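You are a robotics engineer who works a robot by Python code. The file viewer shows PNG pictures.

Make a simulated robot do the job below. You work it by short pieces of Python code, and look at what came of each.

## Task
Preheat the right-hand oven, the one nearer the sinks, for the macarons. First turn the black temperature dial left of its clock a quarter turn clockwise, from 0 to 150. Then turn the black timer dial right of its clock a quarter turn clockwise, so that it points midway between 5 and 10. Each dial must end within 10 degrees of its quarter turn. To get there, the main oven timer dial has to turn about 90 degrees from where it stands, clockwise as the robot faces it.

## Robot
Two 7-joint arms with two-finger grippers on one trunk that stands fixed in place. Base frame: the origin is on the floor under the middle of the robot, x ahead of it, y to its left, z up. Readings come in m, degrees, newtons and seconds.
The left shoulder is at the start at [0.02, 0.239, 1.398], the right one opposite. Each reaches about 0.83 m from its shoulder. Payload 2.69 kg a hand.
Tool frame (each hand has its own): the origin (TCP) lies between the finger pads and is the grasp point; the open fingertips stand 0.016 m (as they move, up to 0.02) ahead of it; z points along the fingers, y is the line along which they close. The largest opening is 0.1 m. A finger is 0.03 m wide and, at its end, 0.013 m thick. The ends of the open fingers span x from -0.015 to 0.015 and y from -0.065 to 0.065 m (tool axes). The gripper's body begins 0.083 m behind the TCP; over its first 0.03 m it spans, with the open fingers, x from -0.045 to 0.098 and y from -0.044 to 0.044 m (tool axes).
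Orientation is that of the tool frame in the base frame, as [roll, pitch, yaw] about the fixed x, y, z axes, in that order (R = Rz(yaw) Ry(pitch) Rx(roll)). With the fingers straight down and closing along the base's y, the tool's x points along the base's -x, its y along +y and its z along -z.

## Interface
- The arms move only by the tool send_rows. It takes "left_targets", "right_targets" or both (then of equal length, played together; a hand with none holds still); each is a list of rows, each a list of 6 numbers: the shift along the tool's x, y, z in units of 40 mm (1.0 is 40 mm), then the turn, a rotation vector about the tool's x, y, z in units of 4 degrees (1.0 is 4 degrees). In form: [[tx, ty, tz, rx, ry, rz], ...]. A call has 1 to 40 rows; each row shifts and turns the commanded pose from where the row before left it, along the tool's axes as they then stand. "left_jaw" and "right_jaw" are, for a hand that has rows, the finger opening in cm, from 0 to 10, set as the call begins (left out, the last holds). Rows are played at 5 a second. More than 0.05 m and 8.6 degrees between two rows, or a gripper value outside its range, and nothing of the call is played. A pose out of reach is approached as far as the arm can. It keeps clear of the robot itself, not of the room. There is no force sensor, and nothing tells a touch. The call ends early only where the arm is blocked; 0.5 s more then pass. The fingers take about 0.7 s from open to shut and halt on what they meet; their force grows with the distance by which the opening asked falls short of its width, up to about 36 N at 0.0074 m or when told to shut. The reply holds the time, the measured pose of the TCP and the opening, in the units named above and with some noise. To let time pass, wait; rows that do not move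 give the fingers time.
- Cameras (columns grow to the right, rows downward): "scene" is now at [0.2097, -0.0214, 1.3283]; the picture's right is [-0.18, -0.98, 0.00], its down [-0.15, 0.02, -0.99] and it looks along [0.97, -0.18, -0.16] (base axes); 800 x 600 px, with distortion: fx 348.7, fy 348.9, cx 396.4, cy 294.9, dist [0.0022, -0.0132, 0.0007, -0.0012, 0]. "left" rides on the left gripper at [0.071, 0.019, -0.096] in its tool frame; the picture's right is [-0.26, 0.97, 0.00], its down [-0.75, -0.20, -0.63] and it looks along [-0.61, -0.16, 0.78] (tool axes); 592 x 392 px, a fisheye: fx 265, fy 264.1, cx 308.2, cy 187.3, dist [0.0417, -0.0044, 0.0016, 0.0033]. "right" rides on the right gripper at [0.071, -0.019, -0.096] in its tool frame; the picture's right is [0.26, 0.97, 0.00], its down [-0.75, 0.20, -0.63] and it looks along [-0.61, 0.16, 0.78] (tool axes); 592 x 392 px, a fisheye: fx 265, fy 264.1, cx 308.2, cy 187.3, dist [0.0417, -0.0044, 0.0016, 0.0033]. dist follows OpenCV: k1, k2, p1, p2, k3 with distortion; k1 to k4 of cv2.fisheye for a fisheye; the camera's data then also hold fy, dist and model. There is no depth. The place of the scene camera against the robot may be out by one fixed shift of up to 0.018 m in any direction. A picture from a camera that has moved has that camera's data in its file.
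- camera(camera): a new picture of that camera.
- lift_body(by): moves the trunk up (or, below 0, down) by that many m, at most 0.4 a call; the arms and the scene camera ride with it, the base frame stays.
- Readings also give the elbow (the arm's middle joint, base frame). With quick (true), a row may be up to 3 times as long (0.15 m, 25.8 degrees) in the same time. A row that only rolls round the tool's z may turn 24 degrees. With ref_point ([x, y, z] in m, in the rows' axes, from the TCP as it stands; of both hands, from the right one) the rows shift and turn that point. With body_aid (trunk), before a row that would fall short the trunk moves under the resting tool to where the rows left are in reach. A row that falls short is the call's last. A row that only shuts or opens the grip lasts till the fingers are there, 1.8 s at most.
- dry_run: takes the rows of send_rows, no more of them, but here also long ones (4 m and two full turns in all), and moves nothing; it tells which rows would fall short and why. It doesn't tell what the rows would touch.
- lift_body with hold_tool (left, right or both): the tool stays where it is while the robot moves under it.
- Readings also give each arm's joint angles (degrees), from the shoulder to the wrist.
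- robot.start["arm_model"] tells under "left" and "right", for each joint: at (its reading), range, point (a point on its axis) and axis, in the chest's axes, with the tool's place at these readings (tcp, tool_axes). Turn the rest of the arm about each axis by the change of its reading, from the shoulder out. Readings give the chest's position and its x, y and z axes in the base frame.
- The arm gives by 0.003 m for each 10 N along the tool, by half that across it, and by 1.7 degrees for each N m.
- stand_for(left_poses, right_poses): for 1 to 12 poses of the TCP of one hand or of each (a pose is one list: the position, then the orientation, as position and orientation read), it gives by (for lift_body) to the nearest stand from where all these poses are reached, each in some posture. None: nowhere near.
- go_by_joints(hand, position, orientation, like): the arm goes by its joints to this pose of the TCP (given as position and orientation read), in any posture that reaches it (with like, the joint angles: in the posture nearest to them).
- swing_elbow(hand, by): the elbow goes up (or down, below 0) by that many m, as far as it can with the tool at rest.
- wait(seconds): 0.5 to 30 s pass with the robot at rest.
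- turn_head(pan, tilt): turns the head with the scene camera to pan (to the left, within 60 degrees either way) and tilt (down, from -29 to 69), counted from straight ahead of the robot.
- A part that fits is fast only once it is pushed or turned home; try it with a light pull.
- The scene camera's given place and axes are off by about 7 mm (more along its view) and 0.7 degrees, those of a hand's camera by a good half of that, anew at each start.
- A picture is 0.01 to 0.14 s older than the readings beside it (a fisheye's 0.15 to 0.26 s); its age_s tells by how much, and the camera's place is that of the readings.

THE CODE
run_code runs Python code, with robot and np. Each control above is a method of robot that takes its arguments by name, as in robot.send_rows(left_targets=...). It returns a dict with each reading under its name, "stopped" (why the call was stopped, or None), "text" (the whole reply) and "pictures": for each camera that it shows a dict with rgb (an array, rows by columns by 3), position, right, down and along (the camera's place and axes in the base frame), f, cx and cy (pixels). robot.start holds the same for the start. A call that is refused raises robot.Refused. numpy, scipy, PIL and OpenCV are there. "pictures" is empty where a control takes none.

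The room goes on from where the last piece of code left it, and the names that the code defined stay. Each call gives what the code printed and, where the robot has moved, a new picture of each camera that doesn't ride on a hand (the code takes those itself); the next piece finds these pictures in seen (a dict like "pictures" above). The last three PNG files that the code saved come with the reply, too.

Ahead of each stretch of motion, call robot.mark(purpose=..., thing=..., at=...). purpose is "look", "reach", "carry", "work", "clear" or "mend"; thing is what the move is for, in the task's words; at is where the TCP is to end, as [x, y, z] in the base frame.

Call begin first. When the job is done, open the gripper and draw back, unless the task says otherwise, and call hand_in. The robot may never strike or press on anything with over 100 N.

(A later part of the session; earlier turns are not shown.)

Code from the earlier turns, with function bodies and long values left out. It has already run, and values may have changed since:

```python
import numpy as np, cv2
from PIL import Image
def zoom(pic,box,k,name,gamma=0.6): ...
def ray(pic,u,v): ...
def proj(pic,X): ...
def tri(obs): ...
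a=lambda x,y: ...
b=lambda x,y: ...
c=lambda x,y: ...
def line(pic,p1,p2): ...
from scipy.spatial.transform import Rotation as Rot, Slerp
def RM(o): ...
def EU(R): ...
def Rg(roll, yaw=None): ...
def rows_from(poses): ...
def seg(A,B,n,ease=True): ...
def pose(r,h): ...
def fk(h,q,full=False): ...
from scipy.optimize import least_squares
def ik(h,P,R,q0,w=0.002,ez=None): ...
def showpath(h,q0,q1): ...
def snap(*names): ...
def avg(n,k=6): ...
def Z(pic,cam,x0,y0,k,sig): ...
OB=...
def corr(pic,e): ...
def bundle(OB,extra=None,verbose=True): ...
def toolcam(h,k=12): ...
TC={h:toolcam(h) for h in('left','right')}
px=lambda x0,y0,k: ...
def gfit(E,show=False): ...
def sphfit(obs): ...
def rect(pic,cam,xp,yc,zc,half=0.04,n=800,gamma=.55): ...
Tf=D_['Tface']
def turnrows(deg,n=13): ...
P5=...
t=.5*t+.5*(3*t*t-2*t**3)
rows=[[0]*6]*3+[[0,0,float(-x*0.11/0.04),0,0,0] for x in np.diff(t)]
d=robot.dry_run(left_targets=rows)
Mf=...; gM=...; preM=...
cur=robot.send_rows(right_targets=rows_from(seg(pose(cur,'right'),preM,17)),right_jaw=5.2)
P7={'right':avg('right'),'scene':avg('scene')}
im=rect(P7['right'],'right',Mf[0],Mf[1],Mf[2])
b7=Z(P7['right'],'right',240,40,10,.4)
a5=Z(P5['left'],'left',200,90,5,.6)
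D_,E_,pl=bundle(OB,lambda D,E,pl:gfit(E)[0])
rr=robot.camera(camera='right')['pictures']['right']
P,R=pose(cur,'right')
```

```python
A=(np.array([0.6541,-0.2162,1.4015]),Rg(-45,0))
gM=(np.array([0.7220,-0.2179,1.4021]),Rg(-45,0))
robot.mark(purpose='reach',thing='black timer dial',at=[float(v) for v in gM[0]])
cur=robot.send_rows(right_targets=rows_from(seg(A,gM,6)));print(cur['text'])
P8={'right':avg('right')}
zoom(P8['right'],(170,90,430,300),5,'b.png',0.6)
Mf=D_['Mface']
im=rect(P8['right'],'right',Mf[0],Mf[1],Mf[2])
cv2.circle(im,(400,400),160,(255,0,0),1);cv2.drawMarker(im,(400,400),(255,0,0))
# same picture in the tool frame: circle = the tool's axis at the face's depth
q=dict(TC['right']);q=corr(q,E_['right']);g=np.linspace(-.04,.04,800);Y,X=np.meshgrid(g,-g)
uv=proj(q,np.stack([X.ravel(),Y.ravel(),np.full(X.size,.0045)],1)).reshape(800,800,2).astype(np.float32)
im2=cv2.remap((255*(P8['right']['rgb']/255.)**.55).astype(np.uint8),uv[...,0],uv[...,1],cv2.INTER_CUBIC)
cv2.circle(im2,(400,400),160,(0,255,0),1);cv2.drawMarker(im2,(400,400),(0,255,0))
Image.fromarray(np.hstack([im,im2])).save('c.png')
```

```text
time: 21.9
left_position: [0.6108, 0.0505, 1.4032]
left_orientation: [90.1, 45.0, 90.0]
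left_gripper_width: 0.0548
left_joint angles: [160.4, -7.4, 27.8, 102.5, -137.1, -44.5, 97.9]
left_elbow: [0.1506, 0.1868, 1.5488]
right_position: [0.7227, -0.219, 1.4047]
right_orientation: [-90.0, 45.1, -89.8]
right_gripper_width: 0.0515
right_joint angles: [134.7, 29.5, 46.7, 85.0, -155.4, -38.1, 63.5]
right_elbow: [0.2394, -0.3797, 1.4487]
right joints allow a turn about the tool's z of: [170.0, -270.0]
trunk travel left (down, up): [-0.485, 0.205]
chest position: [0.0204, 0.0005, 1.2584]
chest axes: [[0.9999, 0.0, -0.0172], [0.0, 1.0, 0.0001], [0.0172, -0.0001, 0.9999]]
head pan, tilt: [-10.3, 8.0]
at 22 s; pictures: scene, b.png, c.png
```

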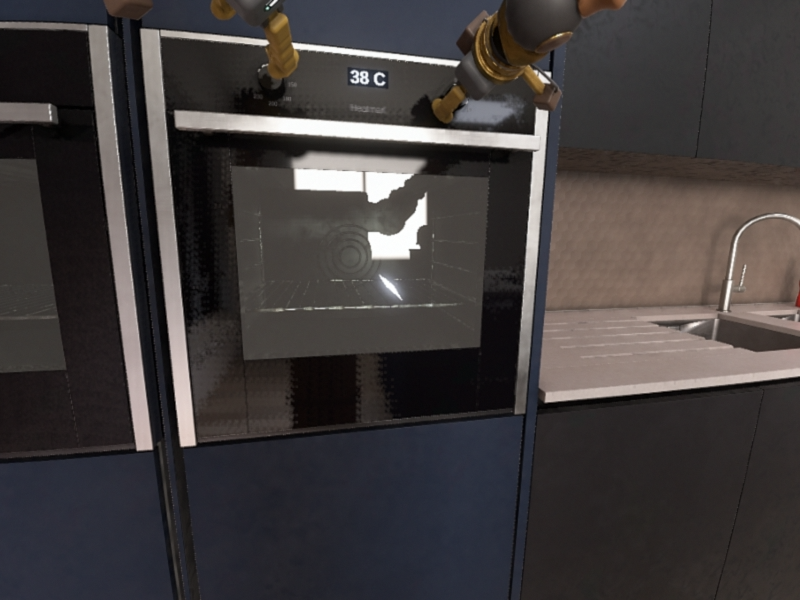

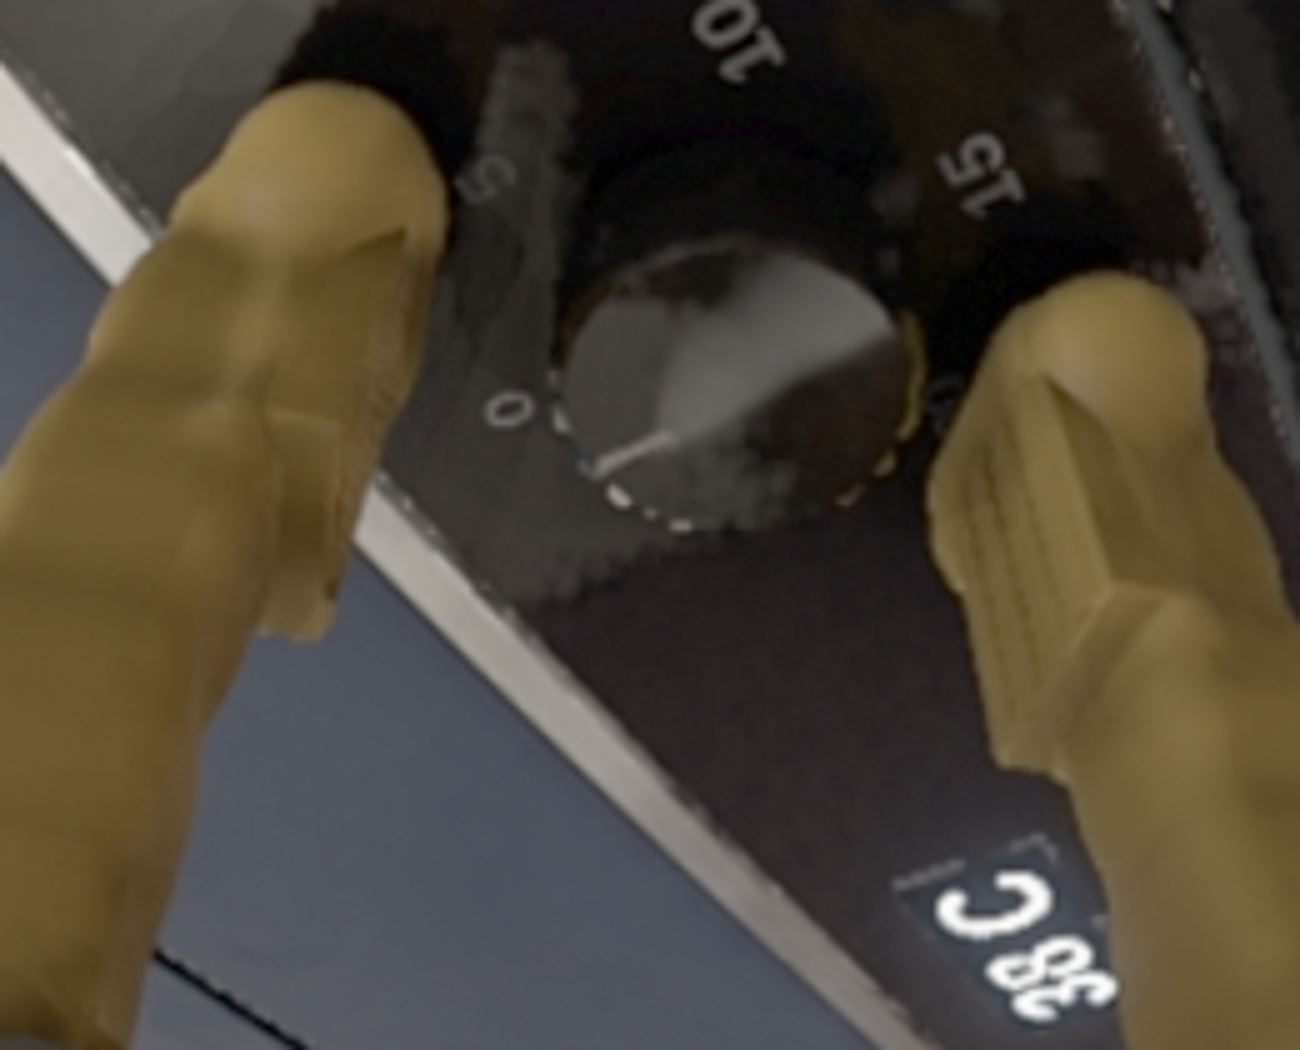

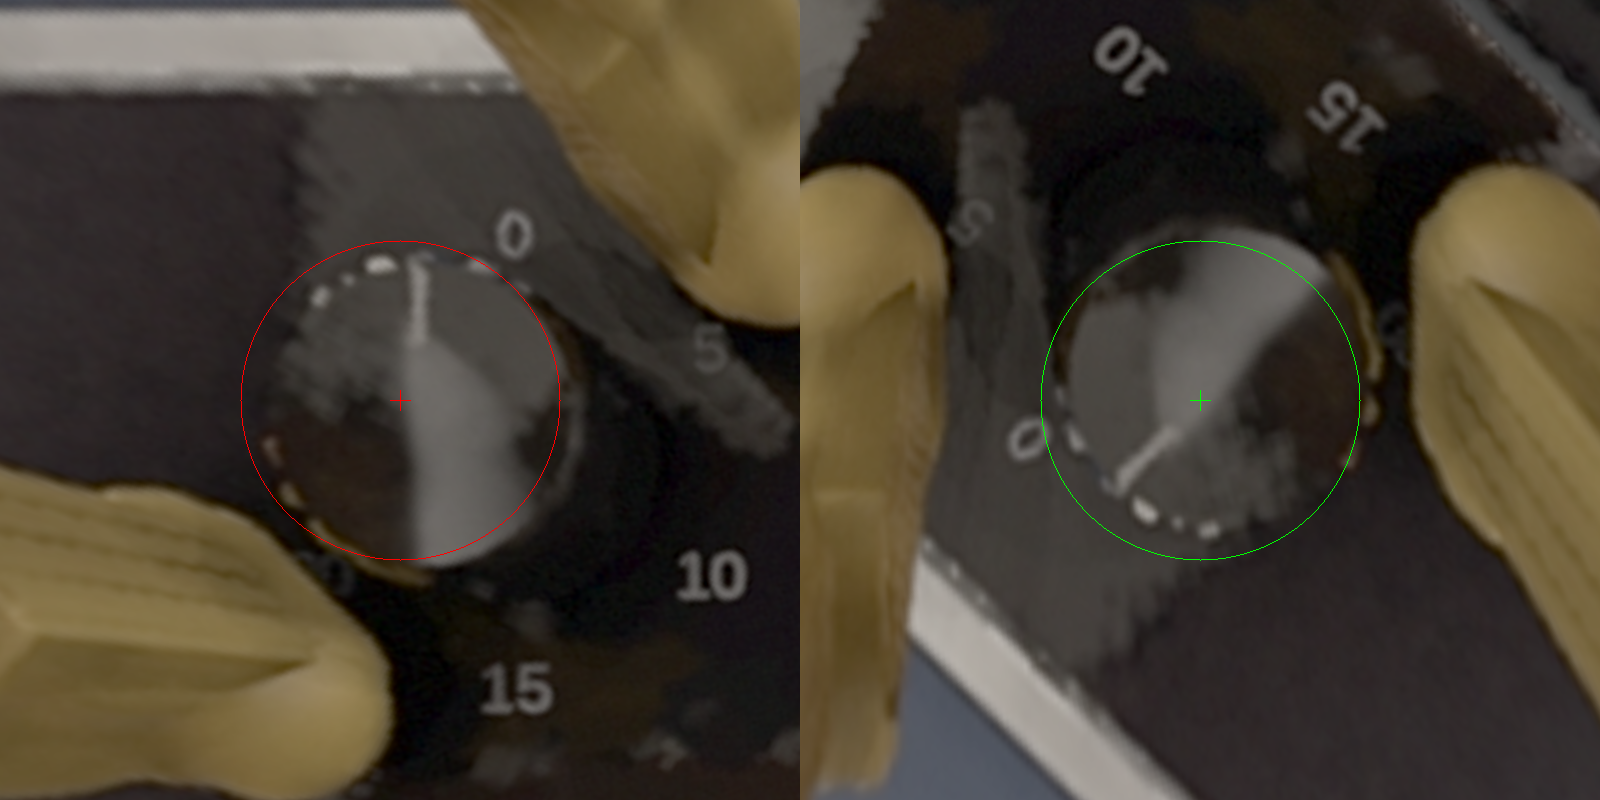

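```python
b8=Z(P8['right'],'right',170,90,5,.4)
OB['M0'].append(b8(508,410));OB['M5'].append(b8(487,180));OB['M10'].append(b8(738,37));OB['M15'].append(b8(981,174));OB['Mface'].append(b8(736,388,2));OB['Mmark'].append(b8(638,451))
D_,E_,pl=bundle(OB,lambda D,E,pl:gfit(E)[0],verbose=False)
print(D_['Mface'],pl,E_['right'])
# PnP of this picture in the tool frame
q=corr(TC['right'],E_['right']);ks=['M0','M5','M10','M15','Mface','Mmark']
def f(x):
    R=Rg(-45,0)@Rot.from_rotvec(x[3:]).as_matrix()
    uv=proj(q,(np.array([D_[k] for k in ks])-x[:3])@R)
    return np.r_[(uv-np.array([OB[k][-1][2:4] for k in ks])).ravel()/.5,x[3:]/.004]
o=least_squares(f,np.r_[gM[0],0,0,0],x_scale=.001);print(o.x,o.fun.round(1))
off=Rg(-45,0).T@(D_['Mface']-o.x[:3]);print('dial in tool',off,'panel ahead',pl[0]+pl[1]*-.218-o.x[0])
```

```text
[ 0.7278 -0.2187  1.4018] [ 0.745  -0.0028  0.0183] [-0.0009  0.0001  0.0079 -0.003  -0.0033  0.0002]
[ 0.7207 -0.2194  1.4045 -0.0001  0.0006  0.0012] [-0.  -0.2 -0.1 -0.2  0.  -0.  -0.3  0.1  0.8  1.2 -0.5 -0.8 -0.   0.1  0.3]
dial in tool [0.0014 0.0024 0.0071] panel ahead 0.02493546611131603
at 22 s; pictures: none, as the robot has not moved
```

```python
robot.mark(purpose='work',thing='black timer dial',at=[0.7225,-0.2182,1.402])
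cur=robot.send_rows(right_targets=[[0.0014/.04,0.0022/.04,0.001/.04,0,0,0],[0]*6,[0]*6],right_jaw=2.2)
print(cur['right_position'],cur['right_orientation'],cur['right_gripper_width'],cur['stopped'])
Mf=D_['Mface']
def chk(pic,cam,F,gain=1):
    im=rect(pic,cam,F[0],F[1],F[2]);im=np.clip(im*float(gain),0,255).astype(np.uint8)
    cv2.circle(im,(400,400),160,(255,0,0),1);cv2.drawMarker(im,(400,400),(255,0,0));return im
P9={'right':avg('right',3)};i1=chk(P9['right'],'right',Mf)
if 0.028<cur['right_gripper_width']<0.04:
    cur=robot.send_rows(right_targets=turnrows(90));print(cur['text'])
    P10={'right':avg('right')}
    zoom(P10['right'],(170,90,430,300),5,'b.png',0.6)
    Image.fromarray(np.hstack([i1,chk(P10['right'],'right',Mf)])).save('c.png')
```

```text
[0.7232, -0.2176, 1.402] [-90.2, 45.1, -89.7] 0.0339 None
time: 25.7
left_position: [0.6106, 0.0507, 1.4027]
left_orientation: [90.2, 45.1, 90.3]
left_gripper_width: 0.0548
left_joint angles: [160.4, -7.4, 27.8, 102.5, -137.1, -44.5, 97.9]
left_elbow: [0.1506, 0.1868, 1.5488]
right_position: [0.7232, -0.2172, 1.4019]
right_orientation: [89.7, 45.2, 89.9]
right_gripper_width: 0.0339
right_joint angles: [113.1, 38.0, 81.8, 85.0, -156.8, -47.1, 125.4]
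right_elbow: [0.2719, -0.4155, 1.361]
right joints allow a turn about the tool's z of: [80.0, -360.0]
trunk travel left (down, up): [-0.485, 0.205]
chest position: [0.0204, 0.0011, 1.2584]
chest axes: [[0.9999, 0.0, -0.0171], [0.0, 1.0, -0.0004], [0.0171, 0.0004, 0.9999]]
head pan, tilt: [-10.3, 8.0]
at 26 s; pictures: scene, b.png, c.png
```

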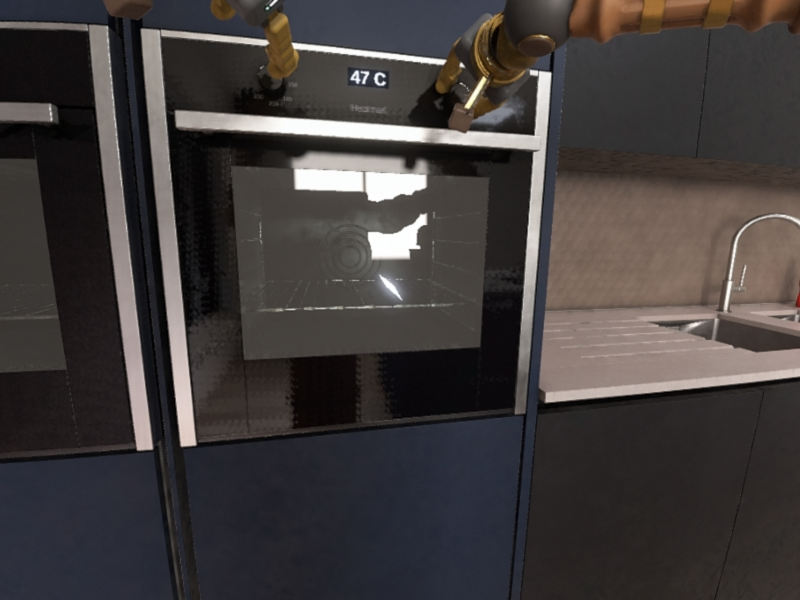

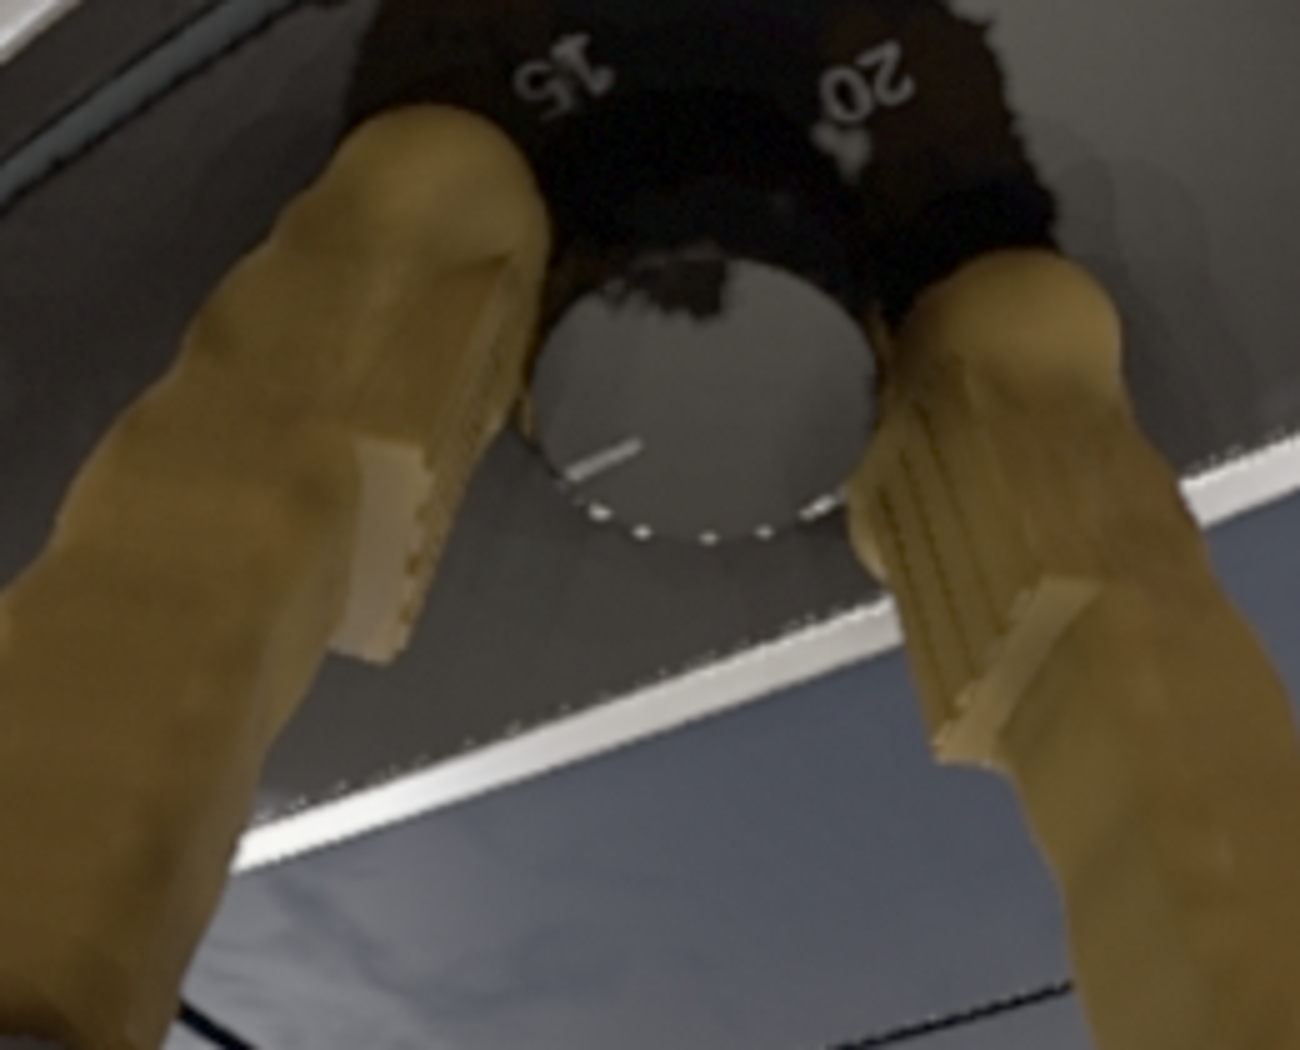

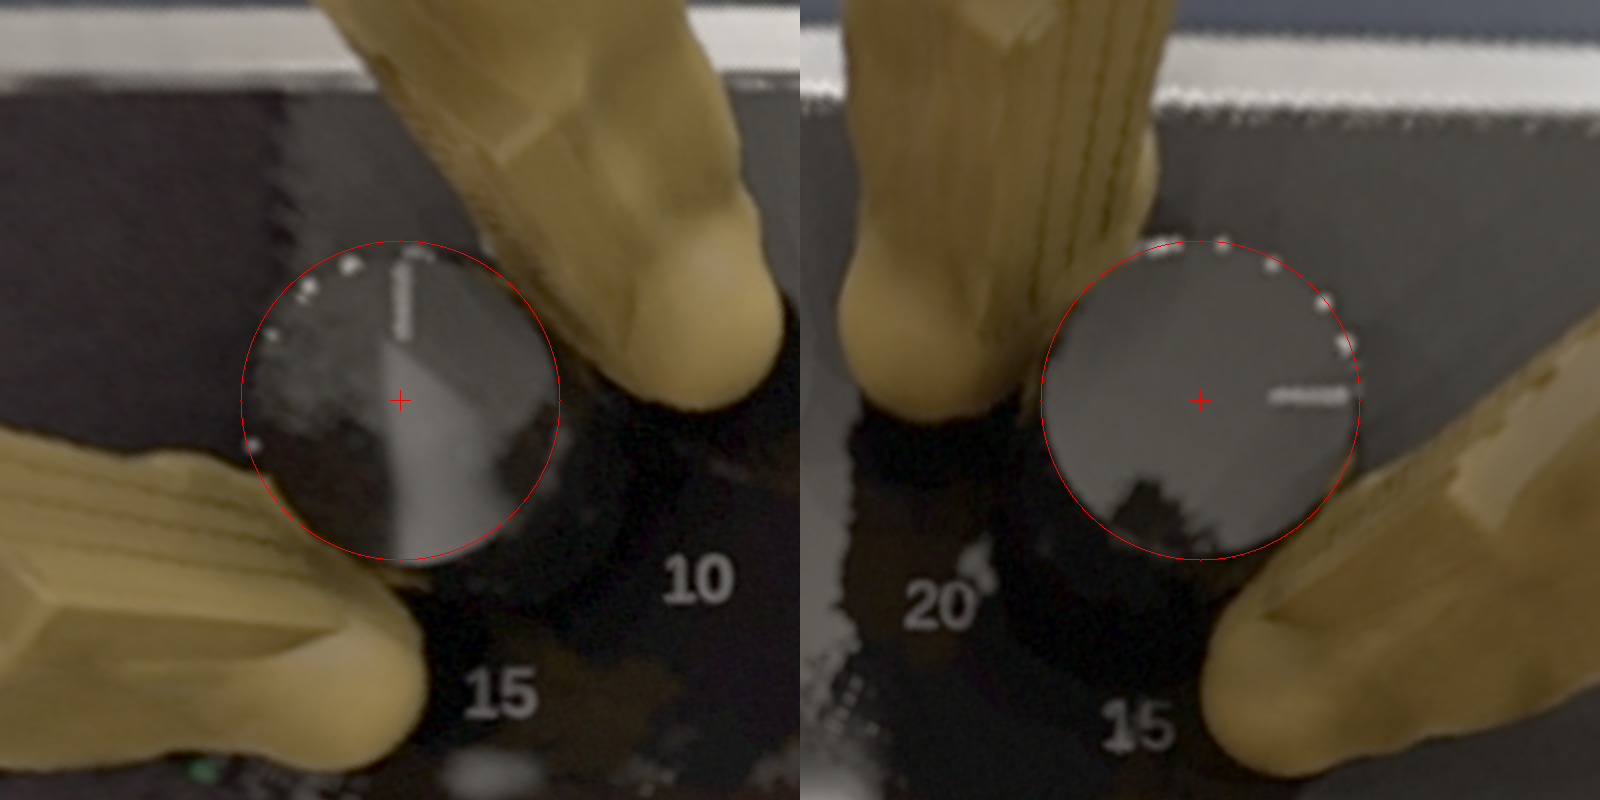

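```python
robot.mark(purpose='clear',thing='black timer dial',at=[0.613,-0.217,1.402])
t=np.linspace(0,1,7);t=.5*t+.5*(3*t*t-2*t**3)
rows=[[0]*6]*3+[[0,0,float(-x*0.11/0.04),0,0,0] for x in np.diff(t)]
d=robot.dry_run(right_targets=rows);print(d['text'])
if 'every row' in d['text']:
    cur=robot.send_rows(right_targets=rows,right_jaw=5.5);print(cur['text'])
    P11={n:avg(n) for n in('left','right','scene')}
    Tf=D_['Tface']
    Image.fromarray(np.hstack([chk(P11['left'],'left',Tf),chk(P11['right'],'right',Mf)])).save('c.png')
    zoom(P11['scene'],(230,30,510,130),6,'b.png',0.6)
```

```text
every row is in reach
time: 28.6
left_position: [0.6103, 0.051, 1.4035]
left_orientation: [90.2, 45.1, 90.3]
left_gripper_width: 0.0548
left_joint angles: [160.4, -7.4, 27.8, 102.5, -137.1, -44.5, 97.9]
left_elbow: [0.1506, 0.1868, 1.5488]
right_position: [0.6135, -0.2182, 1.4012]
right_orientation: [89.7, 45.2, 90.0]
right_gripper_width: 0.0547
right_joint angles: [118.4, 50.2, 82.5, 112.6, -155.8, -62.4, 128.3]
right_elbow: [0.2208, -0.4679, 1.3628]
right joints allow a turn about the tool's z of: [80.0, -360.0]
trunk travel left (down, up): [-0.485, 0.205]
chest position: [0.0205, 0.0005, 1.2584]
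chest axes: [[0.9999, 0.0, -0.0172], [0.0, 1.0, 0.0001], [0.0172, -0.0001, 0.9999]]
head pan, tilt: [-10.3, 8.0]
at 29 s; pictures: scene, c.png, b.png
```

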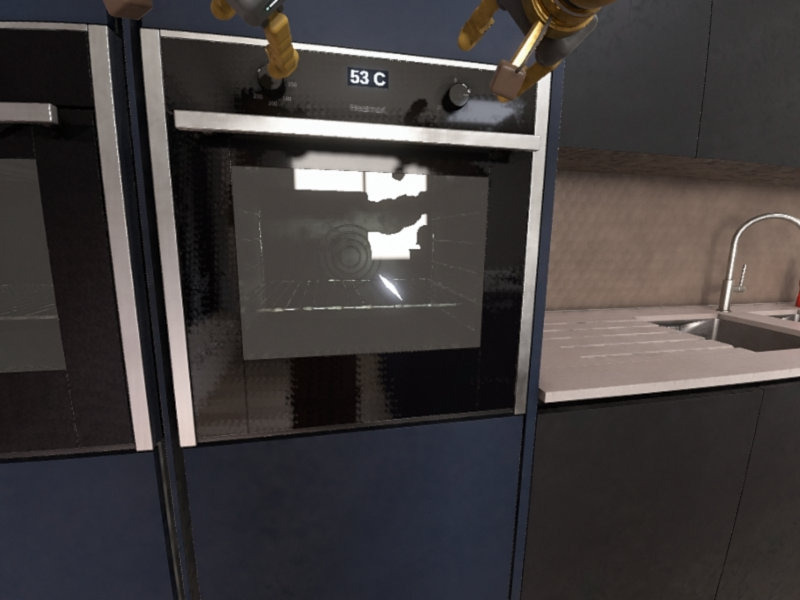

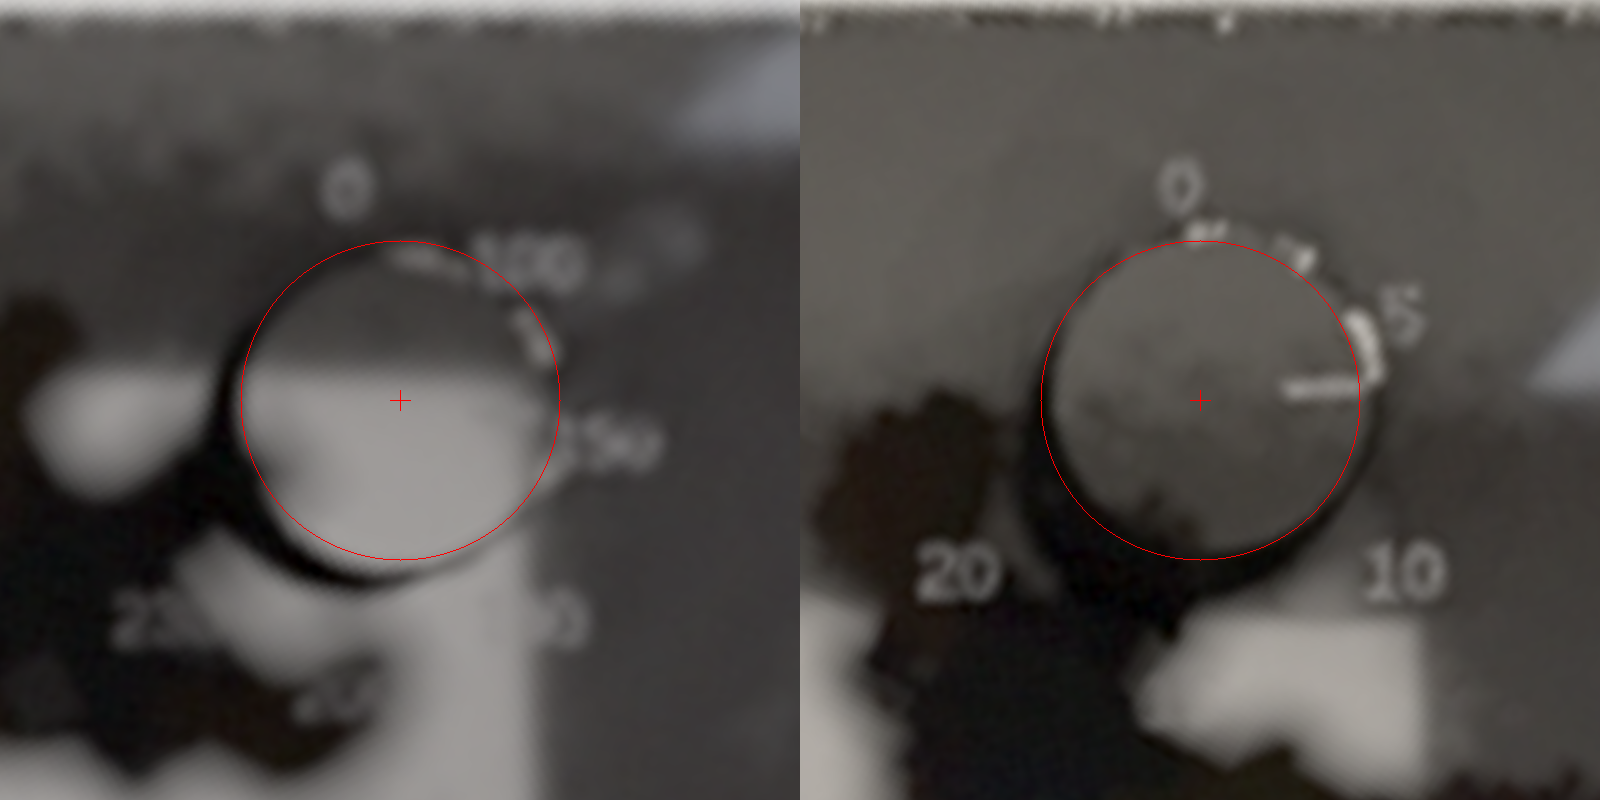

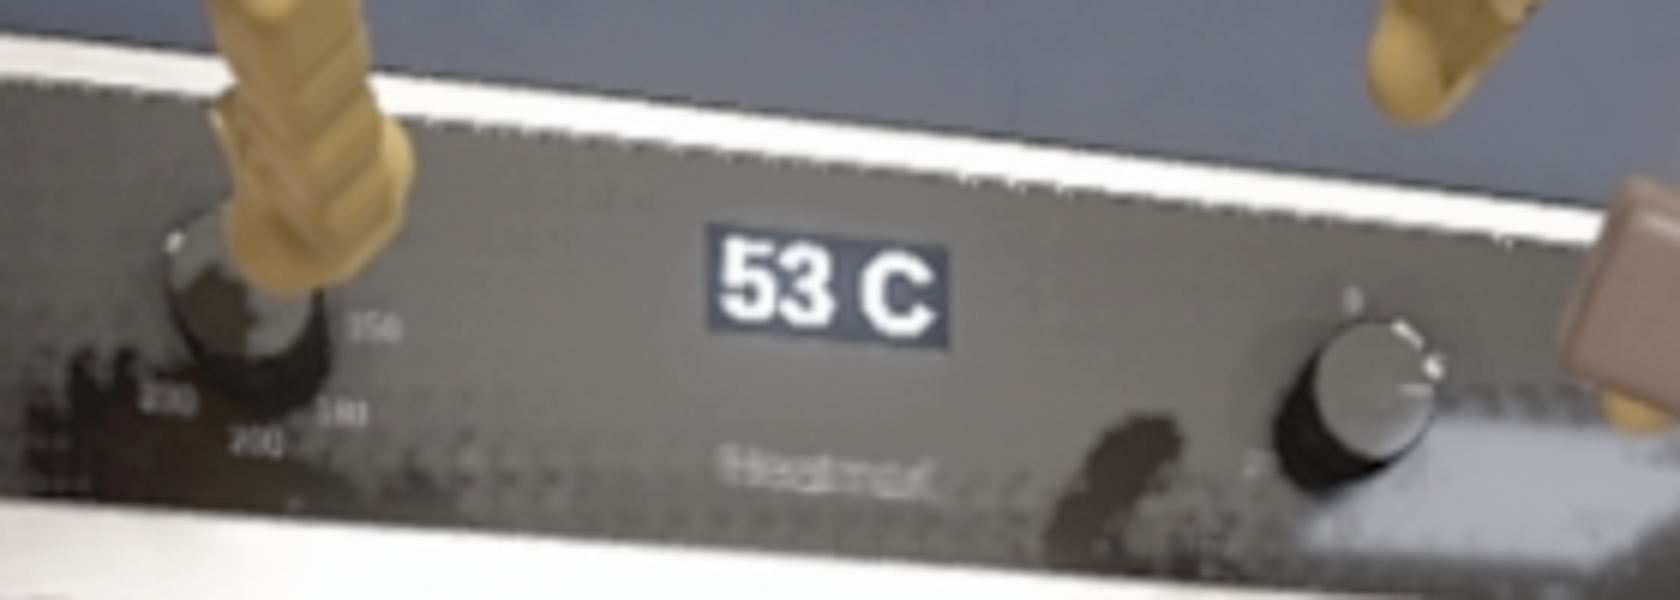

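Request:
hand_in()

```text
Handed in.
```

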